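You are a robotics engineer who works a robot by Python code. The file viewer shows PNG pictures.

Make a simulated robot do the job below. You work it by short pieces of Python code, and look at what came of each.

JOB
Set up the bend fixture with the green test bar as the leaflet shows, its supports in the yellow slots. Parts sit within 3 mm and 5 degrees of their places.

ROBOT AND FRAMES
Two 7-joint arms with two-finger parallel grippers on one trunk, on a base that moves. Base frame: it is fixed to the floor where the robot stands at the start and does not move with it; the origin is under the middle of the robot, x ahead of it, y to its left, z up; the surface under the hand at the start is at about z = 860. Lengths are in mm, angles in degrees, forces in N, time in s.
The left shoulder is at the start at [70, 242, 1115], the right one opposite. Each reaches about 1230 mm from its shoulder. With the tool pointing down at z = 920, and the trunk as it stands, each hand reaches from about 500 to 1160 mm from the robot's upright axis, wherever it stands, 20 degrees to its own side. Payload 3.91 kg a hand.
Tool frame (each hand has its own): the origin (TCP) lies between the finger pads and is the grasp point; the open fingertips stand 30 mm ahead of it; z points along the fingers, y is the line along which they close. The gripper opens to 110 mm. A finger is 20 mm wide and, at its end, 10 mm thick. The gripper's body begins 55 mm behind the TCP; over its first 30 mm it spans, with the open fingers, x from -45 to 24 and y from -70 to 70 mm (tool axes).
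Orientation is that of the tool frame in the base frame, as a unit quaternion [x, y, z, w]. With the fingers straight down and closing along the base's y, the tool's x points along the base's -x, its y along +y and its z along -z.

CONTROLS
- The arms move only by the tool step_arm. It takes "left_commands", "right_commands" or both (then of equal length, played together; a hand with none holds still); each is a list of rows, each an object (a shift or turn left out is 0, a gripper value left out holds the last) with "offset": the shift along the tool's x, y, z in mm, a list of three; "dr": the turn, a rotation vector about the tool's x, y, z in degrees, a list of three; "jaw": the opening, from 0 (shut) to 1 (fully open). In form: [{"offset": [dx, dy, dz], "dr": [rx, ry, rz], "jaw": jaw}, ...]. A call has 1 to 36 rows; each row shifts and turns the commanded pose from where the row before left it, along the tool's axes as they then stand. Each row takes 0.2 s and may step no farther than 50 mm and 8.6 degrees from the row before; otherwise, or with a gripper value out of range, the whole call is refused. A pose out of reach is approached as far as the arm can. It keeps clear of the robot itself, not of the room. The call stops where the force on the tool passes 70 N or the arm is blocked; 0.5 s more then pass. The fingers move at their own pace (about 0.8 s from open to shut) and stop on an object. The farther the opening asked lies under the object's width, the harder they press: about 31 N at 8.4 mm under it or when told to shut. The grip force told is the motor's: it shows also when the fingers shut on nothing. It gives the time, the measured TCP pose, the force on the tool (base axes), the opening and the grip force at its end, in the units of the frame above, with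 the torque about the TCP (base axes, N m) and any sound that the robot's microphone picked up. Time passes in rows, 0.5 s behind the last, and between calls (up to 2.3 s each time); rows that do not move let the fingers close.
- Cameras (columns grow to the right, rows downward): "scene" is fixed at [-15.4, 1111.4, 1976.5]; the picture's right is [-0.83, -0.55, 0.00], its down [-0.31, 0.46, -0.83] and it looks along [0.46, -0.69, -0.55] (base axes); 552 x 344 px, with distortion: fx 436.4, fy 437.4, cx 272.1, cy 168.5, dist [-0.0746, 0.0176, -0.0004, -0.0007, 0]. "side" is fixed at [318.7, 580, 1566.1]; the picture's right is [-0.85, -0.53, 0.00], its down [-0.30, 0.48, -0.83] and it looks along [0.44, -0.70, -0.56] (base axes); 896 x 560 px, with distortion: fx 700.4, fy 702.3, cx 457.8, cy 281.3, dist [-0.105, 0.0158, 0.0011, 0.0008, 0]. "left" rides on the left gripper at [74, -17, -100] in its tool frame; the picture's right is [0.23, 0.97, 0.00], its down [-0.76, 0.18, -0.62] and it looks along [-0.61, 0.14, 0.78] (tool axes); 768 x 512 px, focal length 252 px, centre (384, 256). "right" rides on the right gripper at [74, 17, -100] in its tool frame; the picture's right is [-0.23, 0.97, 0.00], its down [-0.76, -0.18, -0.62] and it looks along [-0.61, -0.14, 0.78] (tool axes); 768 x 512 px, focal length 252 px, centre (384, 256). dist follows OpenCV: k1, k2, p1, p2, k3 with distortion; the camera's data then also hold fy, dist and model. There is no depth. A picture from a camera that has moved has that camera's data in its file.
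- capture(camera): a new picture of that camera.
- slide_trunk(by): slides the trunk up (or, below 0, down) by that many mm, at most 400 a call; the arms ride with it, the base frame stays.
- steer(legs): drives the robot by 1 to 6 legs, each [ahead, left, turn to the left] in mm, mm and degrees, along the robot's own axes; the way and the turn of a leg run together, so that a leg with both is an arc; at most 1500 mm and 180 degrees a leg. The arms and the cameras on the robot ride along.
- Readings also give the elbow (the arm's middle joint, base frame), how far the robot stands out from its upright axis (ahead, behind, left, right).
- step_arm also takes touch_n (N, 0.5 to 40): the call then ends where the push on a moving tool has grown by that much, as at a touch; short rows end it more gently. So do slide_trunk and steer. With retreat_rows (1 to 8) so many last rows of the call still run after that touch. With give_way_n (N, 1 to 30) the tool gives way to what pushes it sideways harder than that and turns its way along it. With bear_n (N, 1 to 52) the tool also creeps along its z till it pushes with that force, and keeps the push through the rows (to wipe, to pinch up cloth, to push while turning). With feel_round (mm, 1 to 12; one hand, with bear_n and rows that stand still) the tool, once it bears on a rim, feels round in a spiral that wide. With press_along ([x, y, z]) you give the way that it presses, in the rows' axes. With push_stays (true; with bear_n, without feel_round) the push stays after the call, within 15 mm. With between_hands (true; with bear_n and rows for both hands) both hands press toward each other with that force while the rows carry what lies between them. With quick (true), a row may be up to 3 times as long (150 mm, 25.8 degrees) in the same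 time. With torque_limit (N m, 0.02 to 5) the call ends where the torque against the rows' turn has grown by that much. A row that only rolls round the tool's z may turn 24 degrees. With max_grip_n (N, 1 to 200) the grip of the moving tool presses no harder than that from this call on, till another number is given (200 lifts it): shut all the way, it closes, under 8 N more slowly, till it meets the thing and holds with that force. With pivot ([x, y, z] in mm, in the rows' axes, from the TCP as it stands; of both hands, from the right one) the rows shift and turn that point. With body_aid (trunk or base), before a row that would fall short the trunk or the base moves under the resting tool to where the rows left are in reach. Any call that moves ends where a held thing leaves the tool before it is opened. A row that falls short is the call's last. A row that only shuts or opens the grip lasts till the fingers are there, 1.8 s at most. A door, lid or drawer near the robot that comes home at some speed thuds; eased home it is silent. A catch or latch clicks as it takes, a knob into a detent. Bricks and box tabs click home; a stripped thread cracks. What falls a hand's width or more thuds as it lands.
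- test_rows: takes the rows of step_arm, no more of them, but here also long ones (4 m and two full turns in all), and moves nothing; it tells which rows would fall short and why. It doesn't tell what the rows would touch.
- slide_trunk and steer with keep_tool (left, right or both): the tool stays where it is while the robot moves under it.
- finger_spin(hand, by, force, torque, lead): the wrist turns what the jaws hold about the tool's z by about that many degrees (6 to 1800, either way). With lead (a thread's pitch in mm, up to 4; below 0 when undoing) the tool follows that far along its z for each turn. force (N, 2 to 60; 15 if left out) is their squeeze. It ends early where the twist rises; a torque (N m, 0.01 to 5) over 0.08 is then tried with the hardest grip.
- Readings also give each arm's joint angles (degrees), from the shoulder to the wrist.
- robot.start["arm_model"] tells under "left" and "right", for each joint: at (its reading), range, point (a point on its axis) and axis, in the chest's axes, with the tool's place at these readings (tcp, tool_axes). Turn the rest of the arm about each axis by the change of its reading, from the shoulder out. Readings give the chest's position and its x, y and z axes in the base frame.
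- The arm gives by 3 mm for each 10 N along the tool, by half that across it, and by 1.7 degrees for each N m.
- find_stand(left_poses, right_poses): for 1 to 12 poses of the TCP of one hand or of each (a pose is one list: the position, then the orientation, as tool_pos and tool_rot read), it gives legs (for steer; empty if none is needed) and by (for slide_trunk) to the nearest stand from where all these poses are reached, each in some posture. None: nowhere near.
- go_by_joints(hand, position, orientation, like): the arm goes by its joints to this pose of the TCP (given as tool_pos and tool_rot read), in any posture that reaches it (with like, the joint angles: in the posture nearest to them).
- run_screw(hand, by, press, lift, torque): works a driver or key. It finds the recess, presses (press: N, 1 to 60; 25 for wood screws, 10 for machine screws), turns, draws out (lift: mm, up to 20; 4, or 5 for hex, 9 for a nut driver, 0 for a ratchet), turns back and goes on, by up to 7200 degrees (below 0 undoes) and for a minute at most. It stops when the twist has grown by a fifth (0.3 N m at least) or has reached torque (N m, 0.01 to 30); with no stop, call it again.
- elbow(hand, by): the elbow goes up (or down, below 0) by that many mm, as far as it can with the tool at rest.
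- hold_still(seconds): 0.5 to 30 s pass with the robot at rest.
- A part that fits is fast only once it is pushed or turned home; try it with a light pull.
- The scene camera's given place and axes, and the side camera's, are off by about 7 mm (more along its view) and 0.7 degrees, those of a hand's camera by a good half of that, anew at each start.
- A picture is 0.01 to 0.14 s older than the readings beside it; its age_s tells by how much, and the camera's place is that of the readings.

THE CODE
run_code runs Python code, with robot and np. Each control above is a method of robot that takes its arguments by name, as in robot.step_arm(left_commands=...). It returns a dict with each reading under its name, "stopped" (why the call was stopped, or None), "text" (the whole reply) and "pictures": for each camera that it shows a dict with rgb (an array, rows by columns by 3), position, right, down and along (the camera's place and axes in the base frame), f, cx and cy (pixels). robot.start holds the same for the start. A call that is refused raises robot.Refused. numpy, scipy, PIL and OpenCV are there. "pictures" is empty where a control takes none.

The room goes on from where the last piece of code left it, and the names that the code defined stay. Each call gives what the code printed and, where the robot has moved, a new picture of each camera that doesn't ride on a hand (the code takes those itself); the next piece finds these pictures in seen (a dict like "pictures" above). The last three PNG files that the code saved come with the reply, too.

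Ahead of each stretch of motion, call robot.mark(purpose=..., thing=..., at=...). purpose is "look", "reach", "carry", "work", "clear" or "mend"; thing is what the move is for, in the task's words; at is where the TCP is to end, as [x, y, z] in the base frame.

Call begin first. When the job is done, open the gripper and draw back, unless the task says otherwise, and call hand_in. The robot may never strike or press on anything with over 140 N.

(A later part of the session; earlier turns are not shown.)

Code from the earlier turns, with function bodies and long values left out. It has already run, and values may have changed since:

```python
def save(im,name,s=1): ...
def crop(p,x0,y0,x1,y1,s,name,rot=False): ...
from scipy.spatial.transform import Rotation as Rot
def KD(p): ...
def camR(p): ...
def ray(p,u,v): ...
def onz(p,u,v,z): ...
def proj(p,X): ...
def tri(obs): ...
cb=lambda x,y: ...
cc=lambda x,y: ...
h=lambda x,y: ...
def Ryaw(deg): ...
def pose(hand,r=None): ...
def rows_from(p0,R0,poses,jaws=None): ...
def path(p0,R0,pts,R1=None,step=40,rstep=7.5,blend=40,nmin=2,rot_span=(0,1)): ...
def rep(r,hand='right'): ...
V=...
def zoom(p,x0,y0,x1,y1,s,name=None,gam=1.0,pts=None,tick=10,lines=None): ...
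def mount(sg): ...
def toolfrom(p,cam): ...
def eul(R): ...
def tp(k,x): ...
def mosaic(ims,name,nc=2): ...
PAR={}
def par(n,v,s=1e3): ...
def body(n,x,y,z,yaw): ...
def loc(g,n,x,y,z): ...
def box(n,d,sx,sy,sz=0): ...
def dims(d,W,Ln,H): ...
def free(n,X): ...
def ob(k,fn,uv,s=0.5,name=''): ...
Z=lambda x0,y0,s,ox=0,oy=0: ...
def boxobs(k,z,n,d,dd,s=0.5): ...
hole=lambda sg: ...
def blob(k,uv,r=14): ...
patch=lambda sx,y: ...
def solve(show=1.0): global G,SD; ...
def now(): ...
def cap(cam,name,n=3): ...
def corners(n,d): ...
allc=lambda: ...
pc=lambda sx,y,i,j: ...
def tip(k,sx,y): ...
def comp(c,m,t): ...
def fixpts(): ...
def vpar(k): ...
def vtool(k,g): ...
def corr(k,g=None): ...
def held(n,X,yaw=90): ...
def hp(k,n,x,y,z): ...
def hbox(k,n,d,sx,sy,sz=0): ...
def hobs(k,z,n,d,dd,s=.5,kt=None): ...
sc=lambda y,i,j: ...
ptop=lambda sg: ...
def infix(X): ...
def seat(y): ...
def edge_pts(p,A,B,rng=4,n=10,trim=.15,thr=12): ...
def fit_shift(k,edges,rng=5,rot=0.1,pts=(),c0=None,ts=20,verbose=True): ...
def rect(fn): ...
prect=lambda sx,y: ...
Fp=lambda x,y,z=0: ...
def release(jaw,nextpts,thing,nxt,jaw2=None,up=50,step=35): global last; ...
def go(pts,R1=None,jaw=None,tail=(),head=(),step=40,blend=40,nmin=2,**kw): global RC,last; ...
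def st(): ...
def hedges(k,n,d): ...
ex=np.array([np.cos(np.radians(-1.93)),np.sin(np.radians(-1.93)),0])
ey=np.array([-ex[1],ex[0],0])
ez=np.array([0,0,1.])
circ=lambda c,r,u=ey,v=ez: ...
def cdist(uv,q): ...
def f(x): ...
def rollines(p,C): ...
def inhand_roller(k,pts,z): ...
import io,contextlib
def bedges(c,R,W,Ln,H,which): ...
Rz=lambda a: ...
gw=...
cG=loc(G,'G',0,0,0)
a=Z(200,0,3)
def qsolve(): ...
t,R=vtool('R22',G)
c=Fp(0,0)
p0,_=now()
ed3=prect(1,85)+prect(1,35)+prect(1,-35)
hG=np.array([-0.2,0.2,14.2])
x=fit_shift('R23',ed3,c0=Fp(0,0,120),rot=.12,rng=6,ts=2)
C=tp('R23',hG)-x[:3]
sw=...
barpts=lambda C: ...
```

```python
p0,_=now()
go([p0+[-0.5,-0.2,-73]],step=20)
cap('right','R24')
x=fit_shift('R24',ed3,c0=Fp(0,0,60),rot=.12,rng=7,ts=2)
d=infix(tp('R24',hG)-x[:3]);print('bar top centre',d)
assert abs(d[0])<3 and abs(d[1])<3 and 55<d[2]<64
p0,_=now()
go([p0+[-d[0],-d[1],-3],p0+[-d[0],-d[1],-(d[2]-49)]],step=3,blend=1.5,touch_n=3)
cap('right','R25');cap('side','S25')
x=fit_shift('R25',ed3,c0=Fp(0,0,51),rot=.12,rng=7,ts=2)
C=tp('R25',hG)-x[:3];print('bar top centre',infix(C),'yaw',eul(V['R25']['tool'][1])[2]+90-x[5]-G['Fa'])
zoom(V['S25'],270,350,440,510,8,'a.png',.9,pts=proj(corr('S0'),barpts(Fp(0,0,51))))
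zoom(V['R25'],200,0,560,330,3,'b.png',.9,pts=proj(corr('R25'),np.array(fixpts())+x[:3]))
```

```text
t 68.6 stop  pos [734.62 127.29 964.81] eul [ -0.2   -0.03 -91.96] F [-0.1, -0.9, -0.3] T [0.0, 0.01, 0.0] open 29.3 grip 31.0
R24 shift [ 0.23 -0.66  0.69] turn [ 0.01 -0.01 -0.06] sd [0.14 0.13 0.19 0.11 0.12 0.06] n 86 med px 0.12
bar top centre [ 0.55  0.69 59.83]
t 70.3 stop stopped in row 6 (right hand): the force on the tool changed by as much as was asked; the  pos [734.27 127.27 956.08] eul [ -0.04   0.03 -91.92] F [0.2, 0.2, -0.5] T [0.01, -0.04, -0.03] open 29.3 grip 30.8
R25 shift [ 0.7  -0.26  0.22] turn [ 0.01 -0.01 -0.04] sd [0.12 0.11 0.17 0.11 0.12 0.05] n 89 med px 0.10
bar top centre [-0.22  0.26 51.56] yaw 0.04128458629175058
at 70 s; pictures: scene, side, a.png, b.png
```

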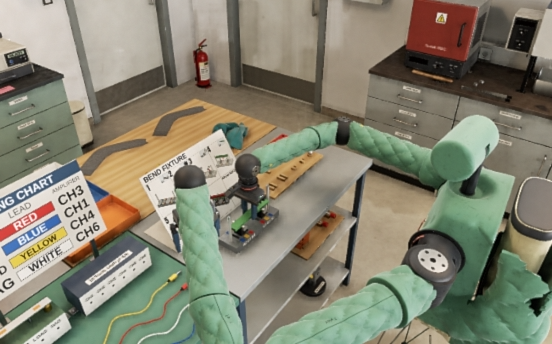

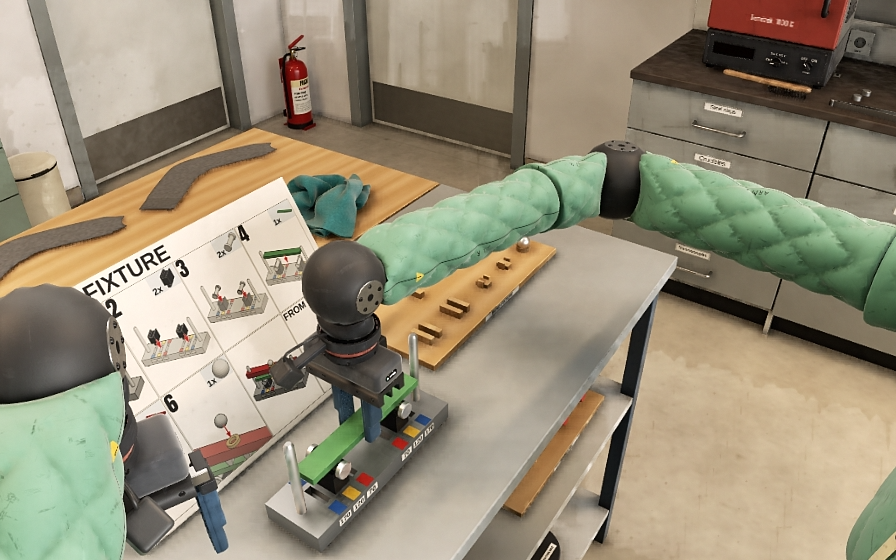

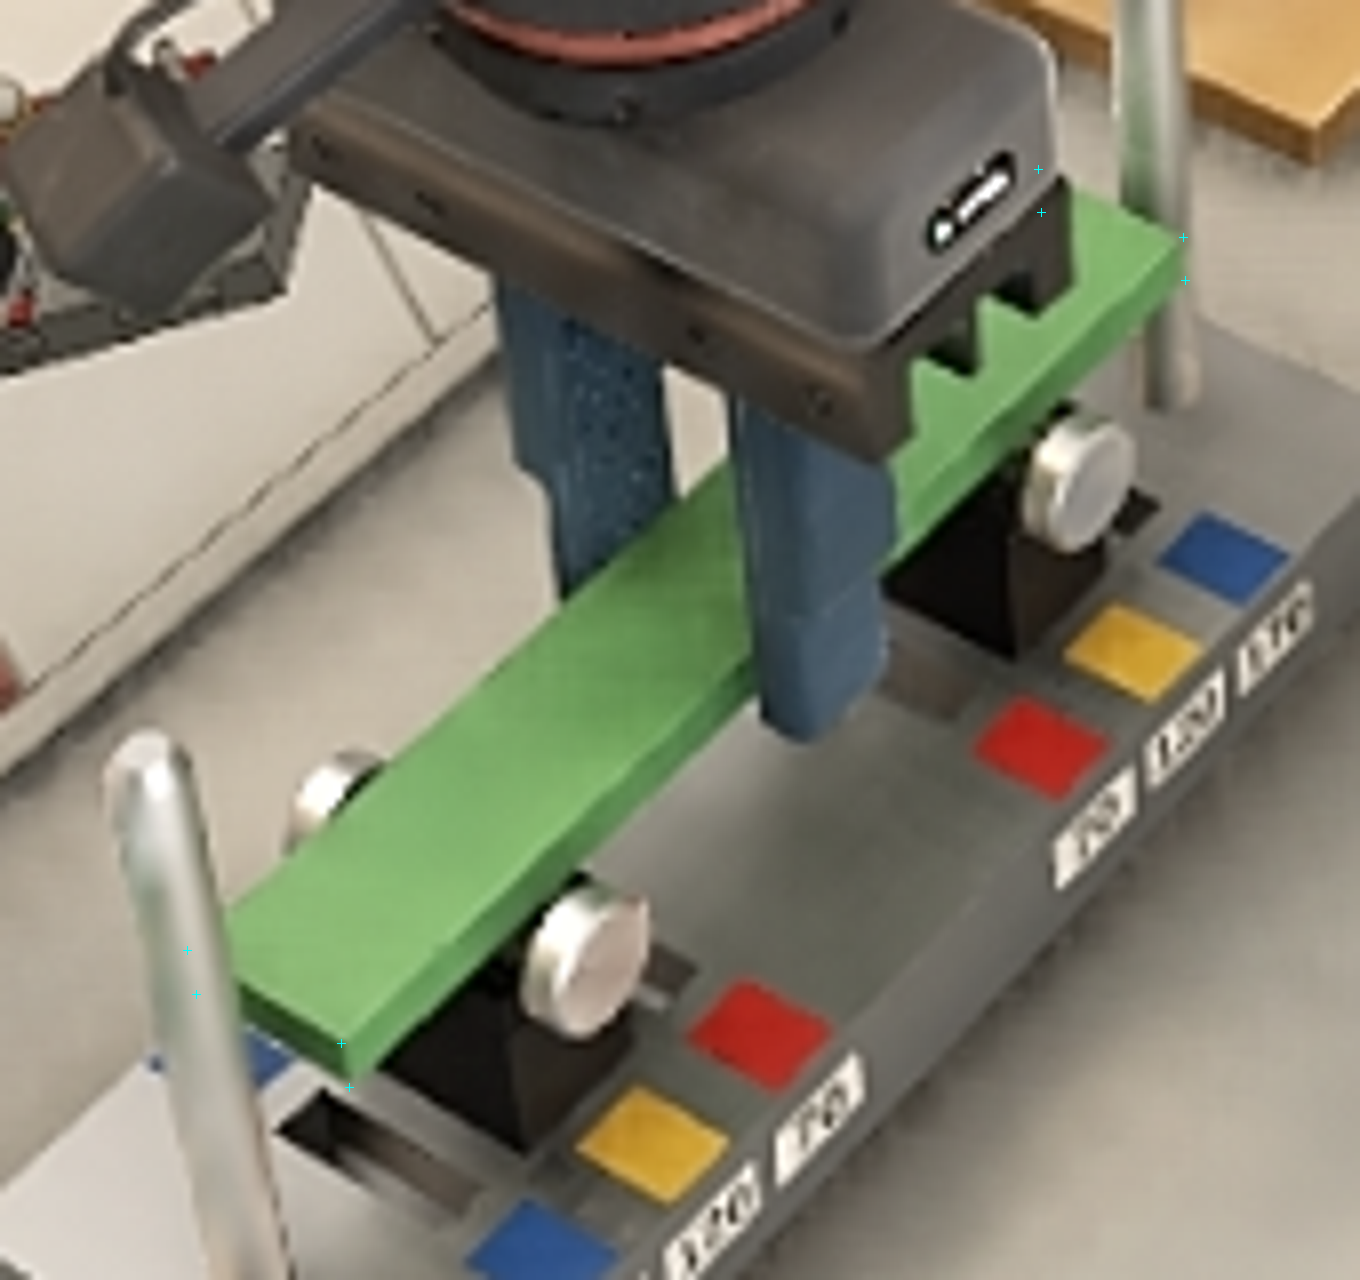

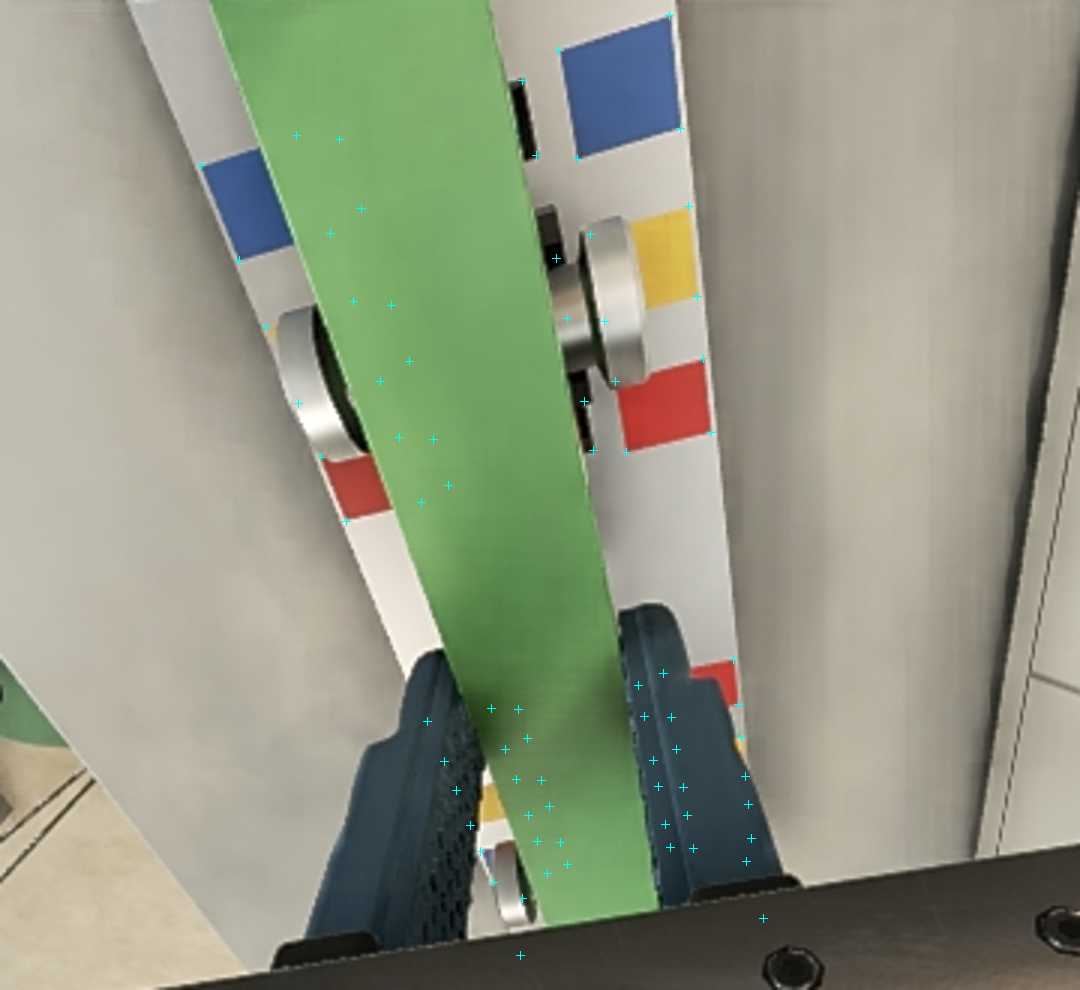

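```python
p0,R0=now()
robot.mark(purpose='clear',thing='green test bar',at=[float(v) for v in p0+[0,0,48]])
last=robot.step_arm(right_commands=[{'jaw':0.48}]); st()
robot.mark(purpose='reach',thing='red loading beam',at=[964.4,-347.7,926])
go([p0+[0,0,48],[812,45,1008],[830,-80,1008],[964.4,-347.7,998],[964.4,-347.7,957]],step=38,blend=30)
print(last['right_joint angles'])
cap('right','R26');cap('side','S26')
rw=[((-1,.8,0),(-1,.5,0)),((1,.7,0),(1,.45,0)),((-1,.5,0),(-1,.15,0)),((1,.45,0),(1,.15,0)),((-1,-.25,0),(-1,-.6,0)),((1,-.25,0),(1,-.6,0))]
cR=loc(G,'R',0,0,0)
x=fit_shift('R26',bedges(cR,Rz(G['Ra']),32,256,20,rw),c0=cR,rot=.2,rng=6,ts=2)
zoom(V['R26'],200,0,600,330,4,'a.png',.9,pts=proj(corr('R26'),allc()),lines=[proj(corr('R26'),circ(cR+[0,0,z],14,ex,ey)) for z in(0,5)])
zoom(V['S26'],270,350,440,510,8,'b.png',.9,pts=proj(corr('S0'),barpts(Fp(0,0,51))))
```

```text
t 71.1 stop  pos [733.89 127.56 955.97] eul [ -0.08  -0.04 -91.92] F [-0.3, 0.9, 0.7] T [0.0, -0.01, 0.01] open 53.3 grip 0.1
   right_mean force [0.03, 0.03, -0.06]
t 75.3 stop  pos [ 964.1  -348.73  957.5 ] eul [ -0.25  -0.09 -91.92] F [0.6, 0.1, -0.4] T [0.03, -0.01, -0.01] open 53.3 grip 0.1
[88.4, 40.5, -82.1, 70.9, -93.6, 95.7, -57.9]
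R26 shift [ 0.02 -0.    0.48] turn [ 0.44 -0.   -0.16] sd [0.1  2.   0.41 0.35 0.2  0.06] n 60 med px 0.12
at 75 s; pictures: scene, side, a.png, b.png
```

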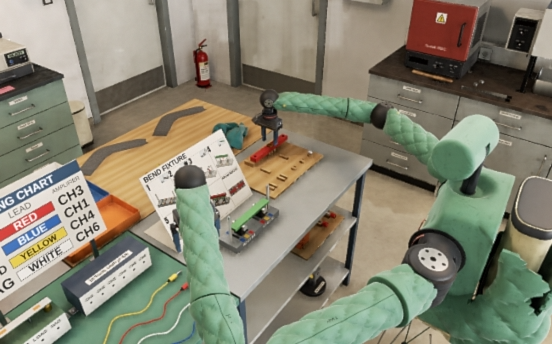

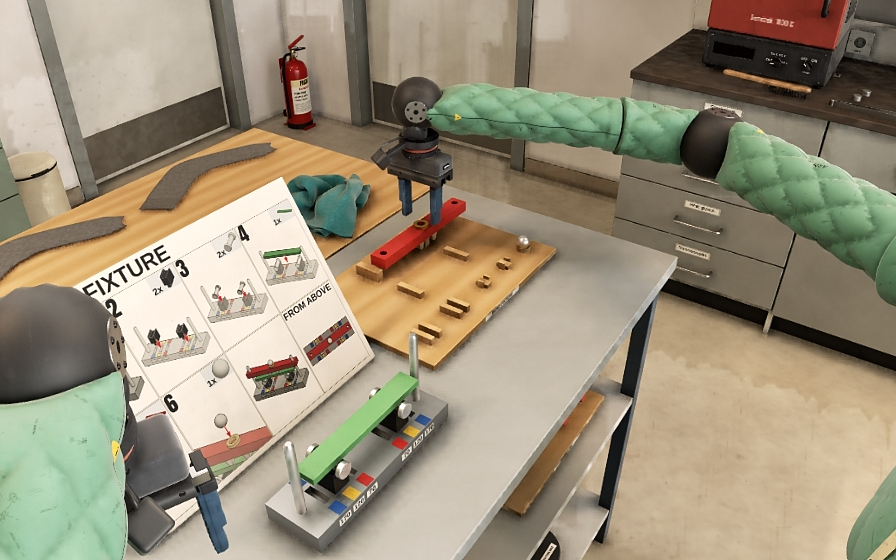

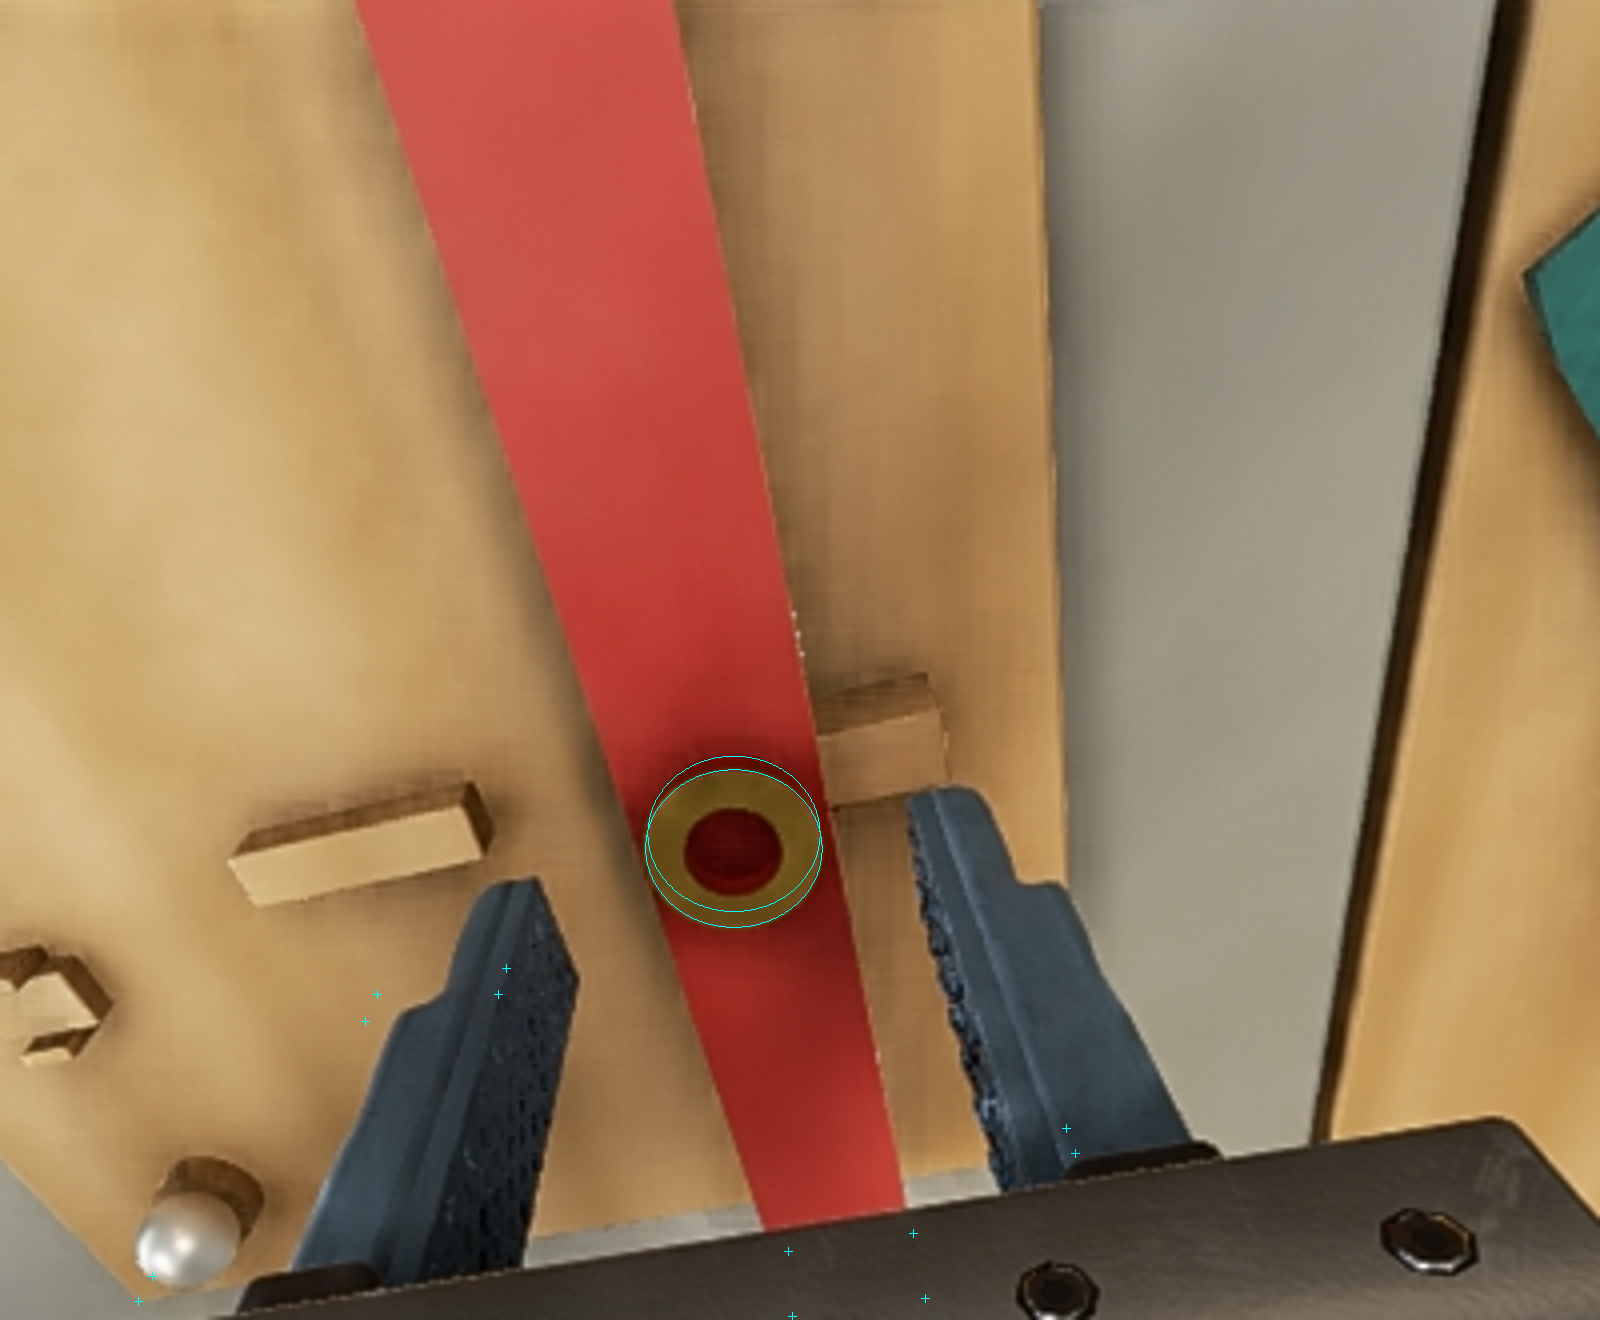

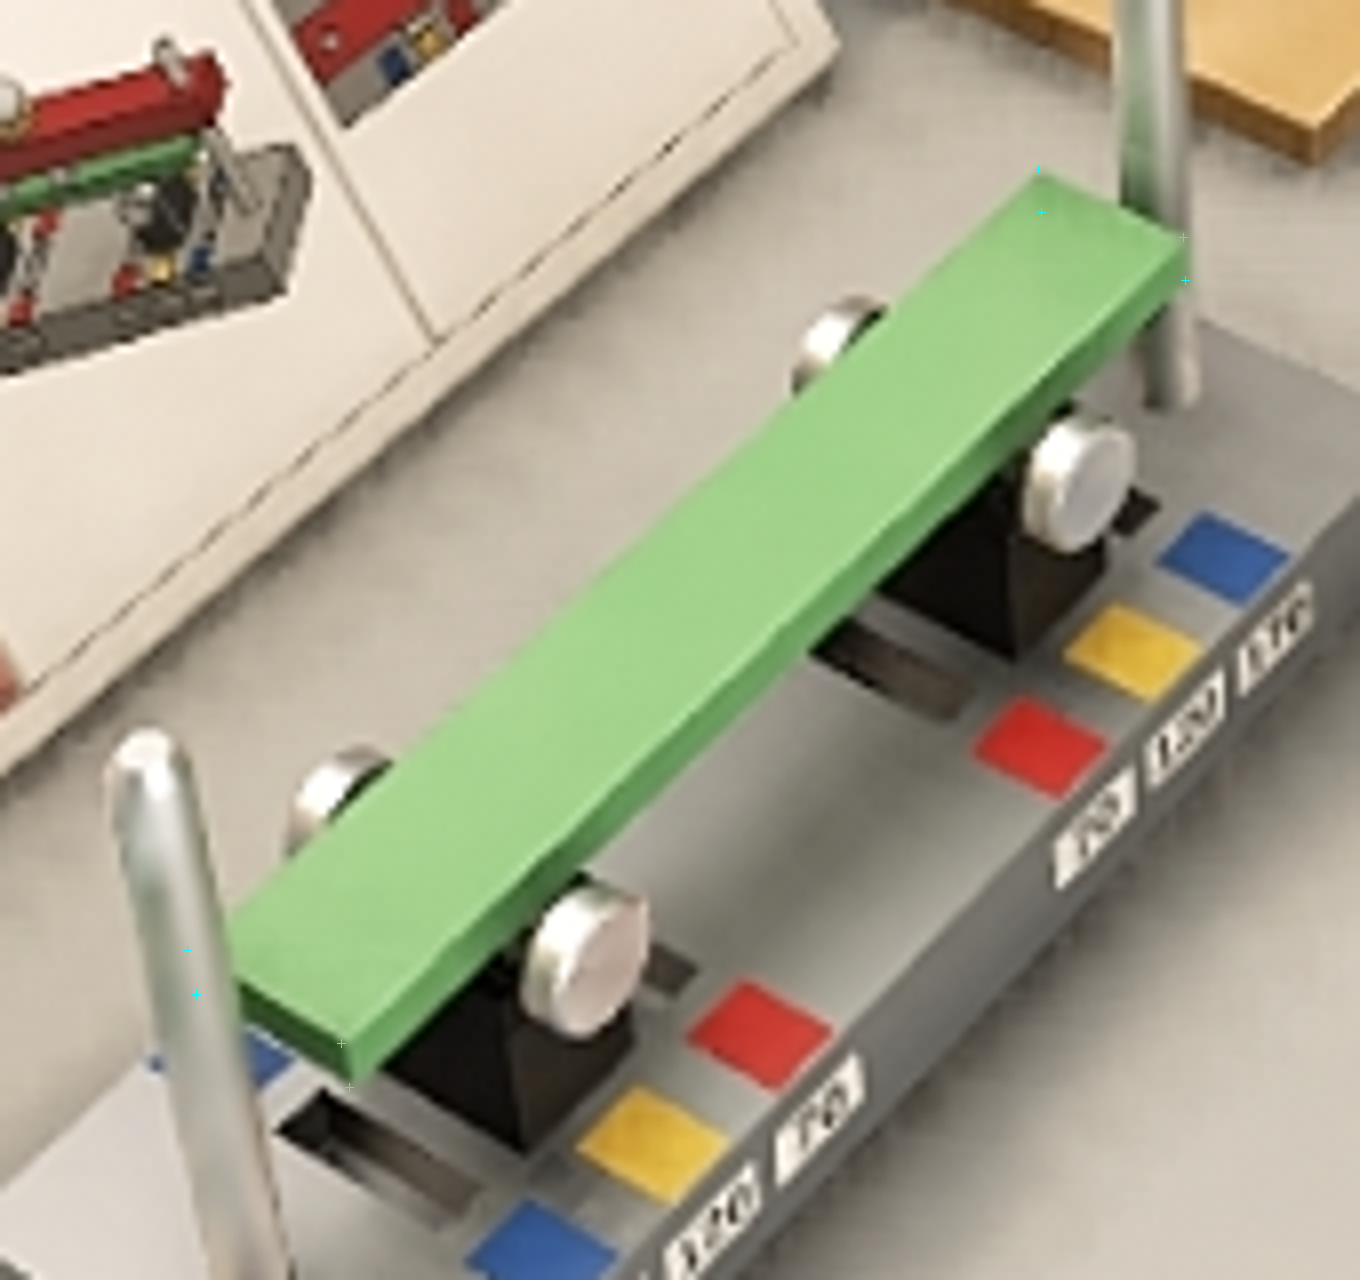

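```python
a=Z(200,0,4);b=Z(200,0,3)
print(tri([(corr('R26'),*a(937,705)),(corr('R21'),*b(1034,760))]),tri([(corr('R26'),*a(948,780)),(corr('R21'),*b(1030,800))]),onz(corr('R26'),*a(927,672),G['Tz']))
p=corr('R17')
for q in [(1316,140),(1260,298),(1295,195),(1278,247)]:
    o,d=ray(p,*h(*q));o0=loc(G,'R',-15,0,0);print(o+d*((o0-o)@ex)/(d@ex),onz(p,*h(*q),G['Tz']))
```

```text
(array([1000.98, -342.91,  892.33]), [0.5, 0.5]) (array([1001.2 , -356.63,  892.36]), [0.1, 0.1]) [1002.49 -344.57  871.14]
[ 949.98 -329.5   877.03] [ 954.94 -331.03  871.14]
[ 948.64 -369.24  876.64] [ 953.22 -372.03  871.14]
[ 949.57 -341.88  876.44] [ 954.   -343.66  871.14]
[ 949.13 -354.88  876.76] [ 953.82 -357.23  871.14]
at 75 s; pictures: none, as the robot has not moved
```

```python
go([[964.4,-347.9,926.8]],step=15,tail=[{'jaw':0}])
cap('right','R27');cap('side','S27')
def ringedges(c,r=14,z=5,n=16,sel=None):
    t=np.linspace(0,2*np.pi,n+1);k=1/np.cos(np.pi/n*.85);P_=[c+ez*z+r*k*(np.cos(a)*ex+np.sin(a)*ey) for a in t]
    return [(P_[i],P_[i+1]) for i in range(n) if sel is None or i in sel]
x=fit_shift('R27',bedges(cR,Rz(G['Ra']),32,256,20,rw)+ringedges(cR,sel=[2,3,4,5,10,11,12,13]),c0=cR,rot=.2,rng=5,ts=2)
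t,R=V['R27']['tool'];print('beam top centre in hand',R.inv().apply(cR+x[:3]-t))
zoom(V['R27'],200,0,600,330,4,'a.png',.8,lines=[proj(corr('R27'),circ(cR+x[:3]+[0,0,5],14,ex,ey))])
```

```text
t 77.3 stop  pos [ 963.16 -348.    926.28] eul [  0.05  -0.08 -91.96] F [-0.5, 0.1, 1.4] T [-0.01, 0.07, -0.01] open 31.7 grip 30.8
R27 shift [-0.78  0.15  1.77] turn [-0.26 -0.15 -0.13] sd [0.06 0.11 0.16 0.14 0.24 0.05] n 130 med px 0.11
beam top centre in hand [ 0.49  0.41 12.5 ]
at 77 s; pictures: scene, side, a.png
```

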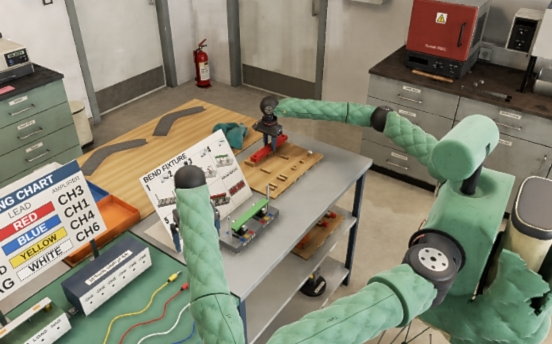

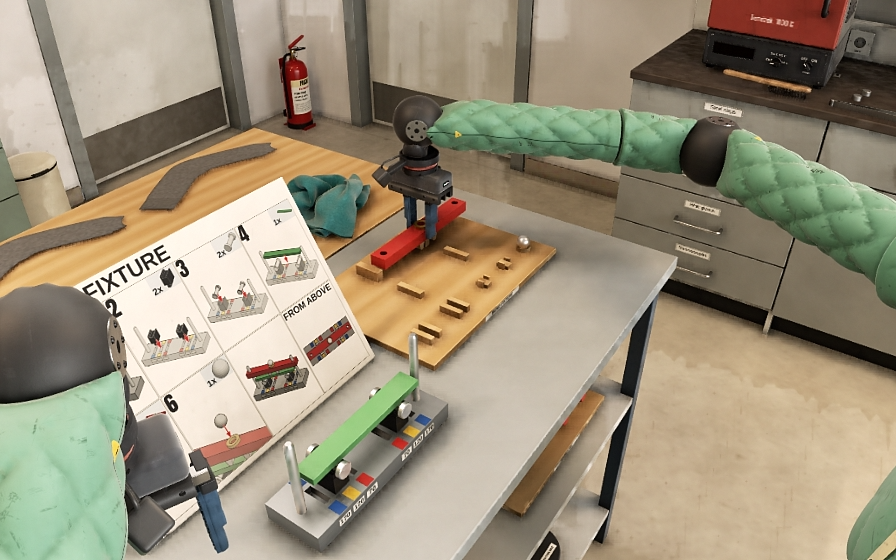

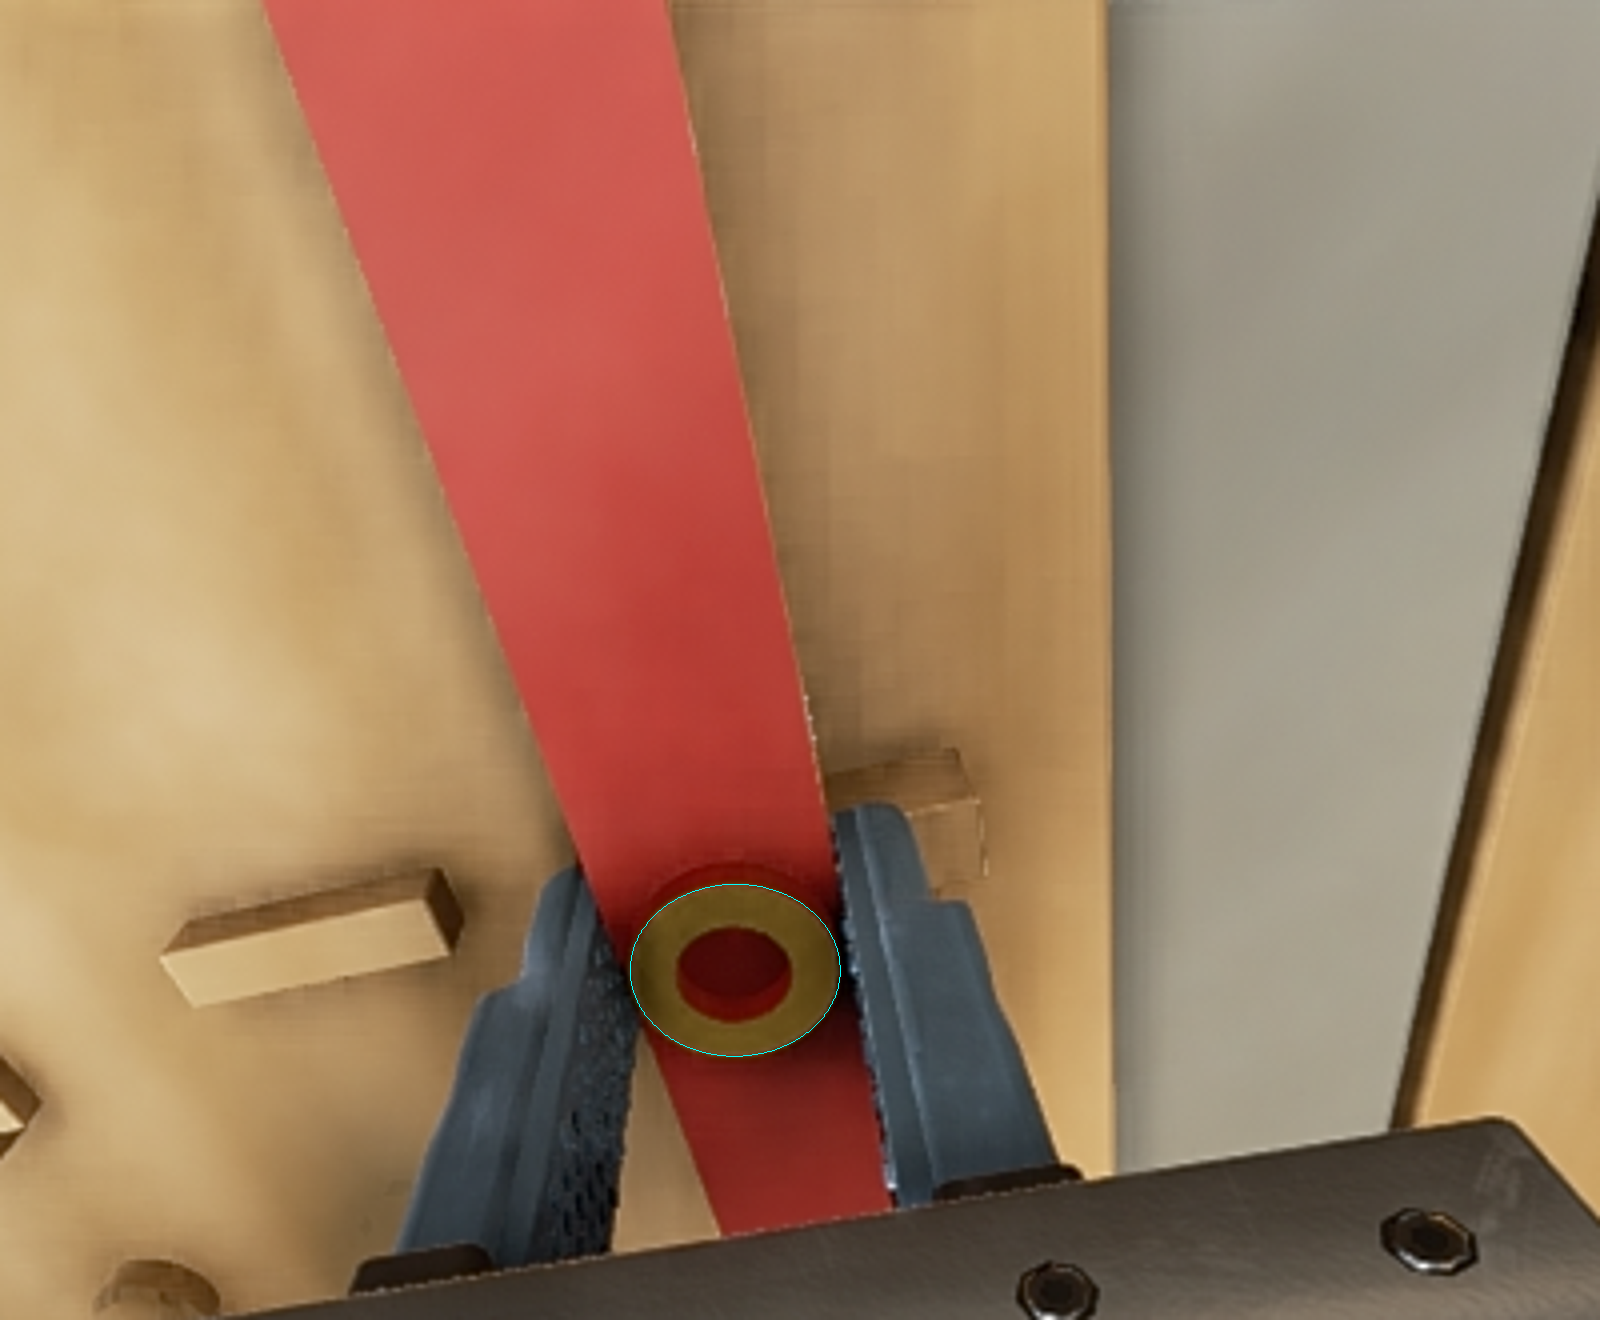

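```python
c=Fp(0,0);p0,_=now()
robot.mark(purpose='carry',thing='red loading beam',at=[float(c[0]),float(c[1]),990])
go([p0+[0,0,65],[790,-220,1072],[c[0],c[1]-.3,1078],[c[0],c[1]-.3,1046]],blend=40,step=36)
cap('right','R28');cap('side','S28');cap('left','L28')
def beam_state(k,ks):
    t,R=V[k]['tool'];C=tp(k,[0.3,0.3,13]);yw=eul(R)[2]+90
    xb=fit_shift(k,bedges(C,Rz(yw),32,256,20,rw)+ringedges(C,sel=[2,3,4,5,10,11,12,13]),c0=C,rot=.4,rng=4,ts=2)
    xf=fit_shift(k,ed3,c0=C,rot=.15,rng=6,ts=2)
    Cw=C+xb[:3]-xf[:3];dy=yw+xb[5]-xf[5]-G['Fa'];print('beam top centre',infix(Cw),'yaw err',dy,'tilt',xb[3:5]-xf[3:5])
    if ks:
        xs=fit_shift(ks,bedges(Cw,Rz(G['Fa']+dy),32,256.3,19.8,sw),c0=Cw,rot=.4,rng=3,ts=1)
    return Cw,dy
Cw,dy=beam_state('R28','S28')
beampts=lambda C,dy=0:[C+Rz(G['Fa']+dy).apply([i*16,j*128.15,-k*19.8]) for i in(-1,1) for j in(-1,1) for k in(0,1)]+[C+Rz(G['Fa']+dy).apply([0,j*112.2,0]) for j in(-1,1)]
zoom(V['S28'],255,290,445,470,8,'a.png',.9,pts=proj(corr('S0'),beampts(Cw,dy)),lines=[proj(corr('S0'),[Fp(0,j*112.2,0),Fp(0,j*112.2,infix(Cw)[2])]) for j in(-1,1)])
zoom(V['L28'],0,160,280,400,5,'b.png',.9,pts=proj(corr('L28'),beampts(Cw,dy)))
```

```text
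t 81.8 stop  pos [ 734.53  127.72 1047.6 ] eul [  0.11   0.13 -91.84] F [0.1, 0.3, -5.4] T [0.03, 0.0, 0.02] open 31.7 grip 30.8
R28 shift [0.05 0.04 0.3 ] turn [-0.38 -0.72  0.03] sd [0.06 0.12 0.18 0.15 0.41 0.06] n 124 med px 0.10
R28 shift [0.5  0.32 1.04] turn [-0.01 -0.01  0.13] sd [0.38 0.36 0.27 0.14 0.15 0.07] n 110 med px 0.12
beam top centre [  0.43   0.7  143.76] yaw err -0.012833144059604562 tilt [-0.37 -0.71]
S28 shift [-0.64  0.67 -1.21] turn [0.03 0.03 0.04] sd [0.67 0.67 0.87 0.14 0.38 0.14] n 60 med px 0.03
at 82 s; pictures: scene, side, a.png, b.png
```

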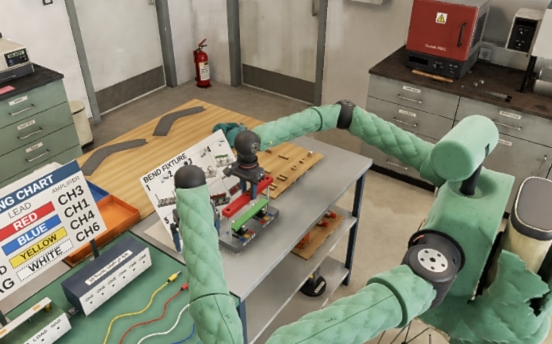

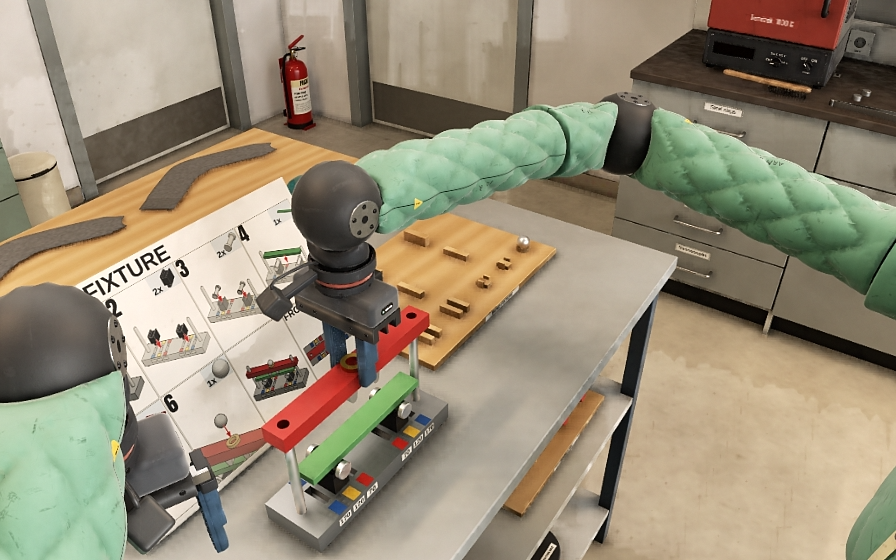

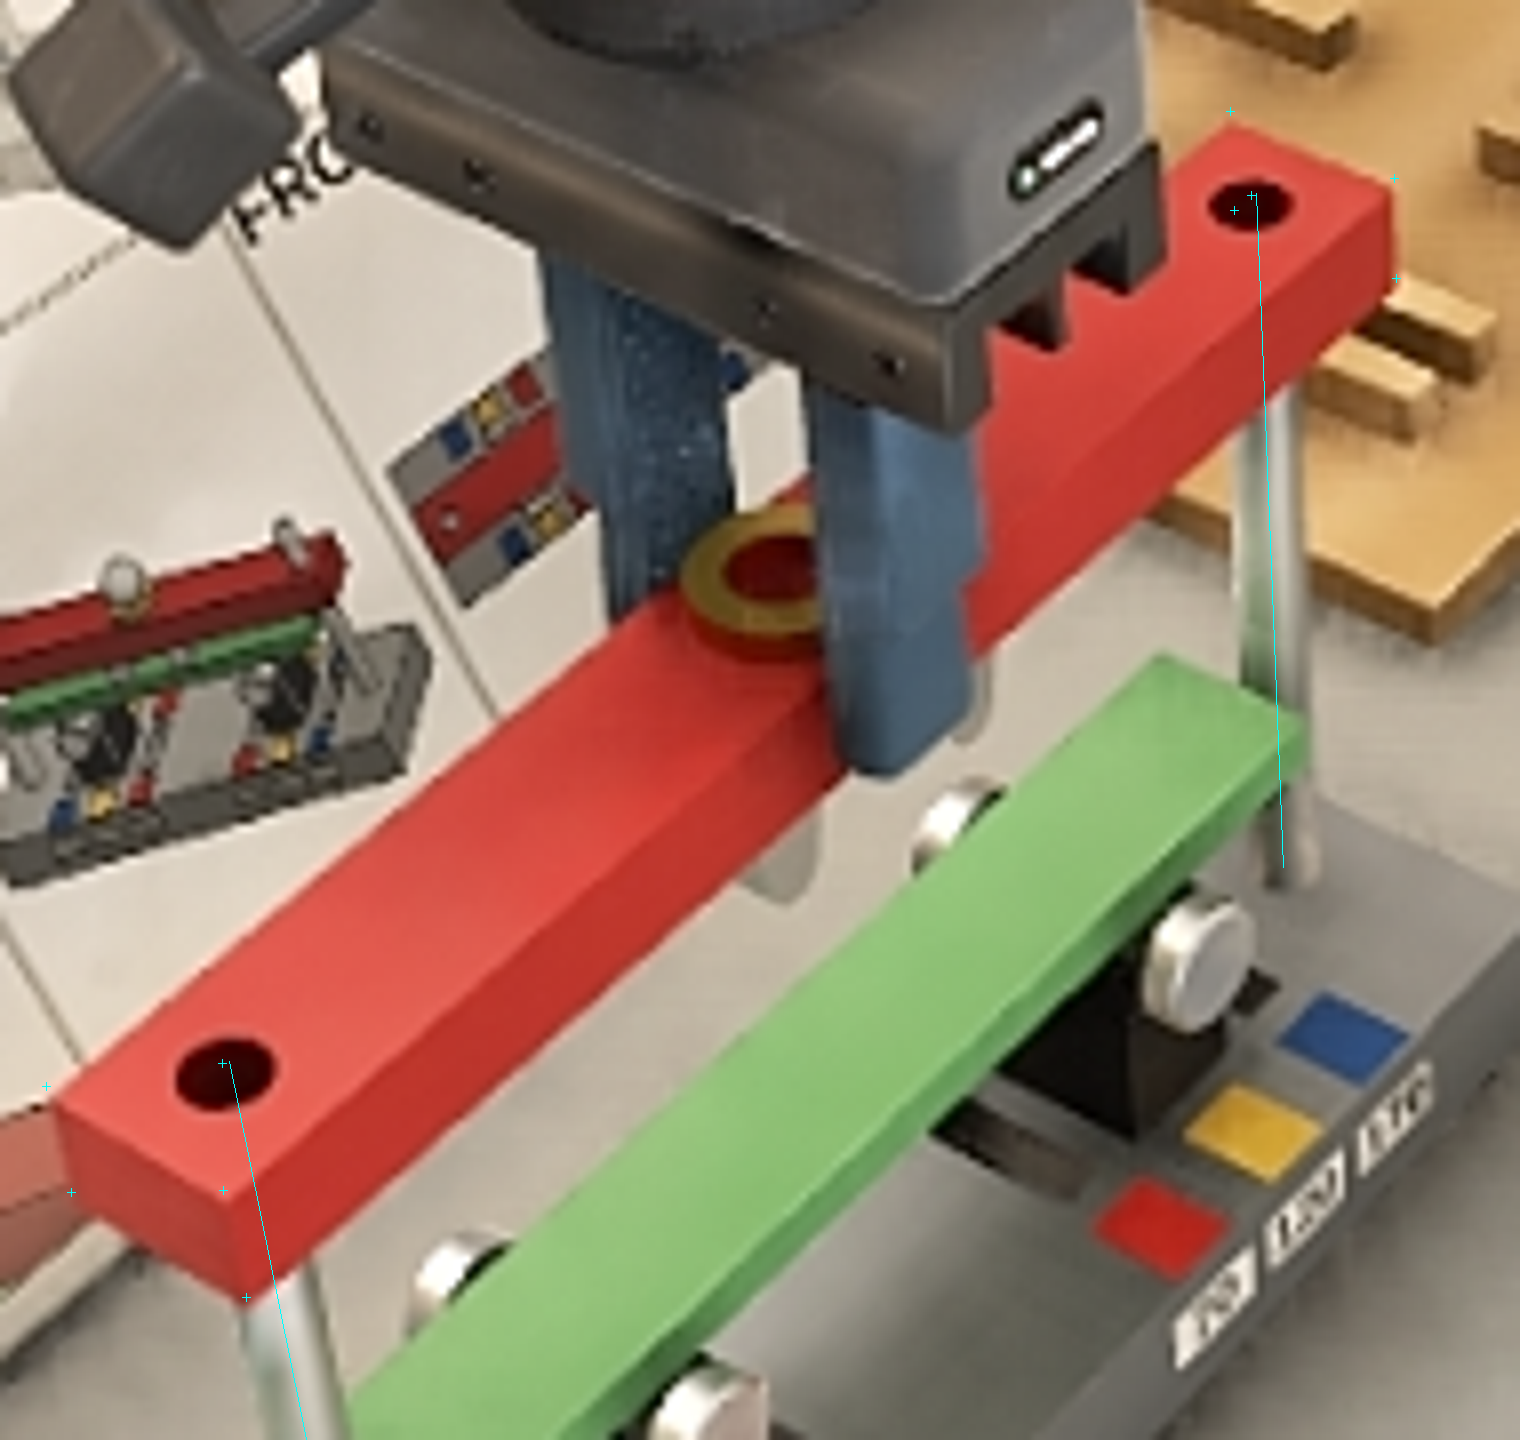

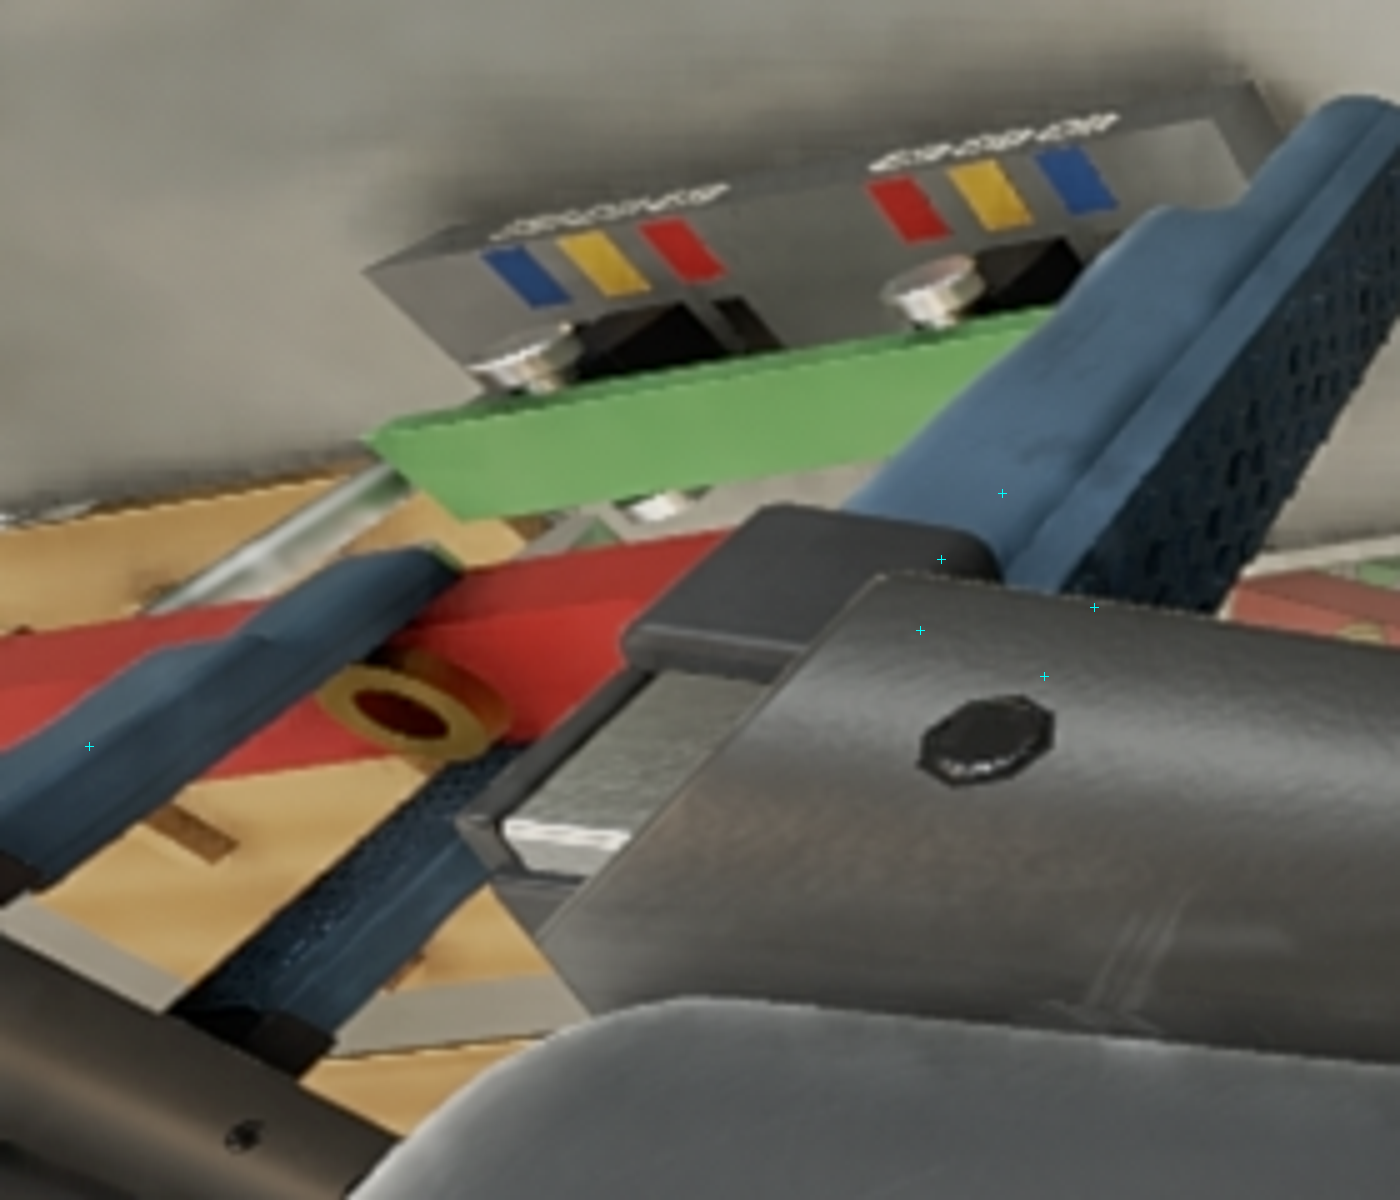

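```python
p0,_=now()
go([p0+[-0.3,-0.9,-6],p0+[-0.4,-1.1,-60]],step=4.8,blend=3,touch_n=7)
cap('right','R29');cap('side','S29');cap('left','L29')
Cw,dy=beam_state('R29','S29')
zoom(V['S29'],255,320,445,500,8,'a.png',.9,pts=proj(corr('S0'),beampts(Cw,dy)+barpts(Fp(0,0,51))))
zoom(V['L29'],0,160,280,400,5,'b.png',.9,pts=proj(corr('L29'),beampts(Cw,dy)))
```

```text
t 85.5 stop stopped in row 15 (right hand): the force on the tool changed by as much as was asked; the pos [734.35 127.22 990.97] eul [ -0.05   0.11 -91.91] F [-0.7, 0.1, -3.7] T [0.02, 0.01, 0.04] open 31.7 grip 30.8
R29 shift [0.07 0.17 0.47] turn [-0.29 -0.75  0.02] sd [0.06 0.13 0.19 0.16 0.43 0.07] n 125 med px 0.13
R29 shift [-0.15 -0.06  0.85] turn [ 0.04 -0.   -0.07] sd [0.24 0.23 0.23 0.14 0.15 0.06] n 89 med px 0.12
beam top centre [ 0.89  0.72 87.51] yaw err 0.09666611353545496 tilt [-0.34 -0.75]
S29 shift [-1.39  0.56 -0.87] turn [ 0.01 -0.01 -0.06] sd [0.66 0.65 0.94 0.15 0.38 0.13] n 57 med px 0.04
at 86 s; pictures: scene, side, a.png, b.png
```

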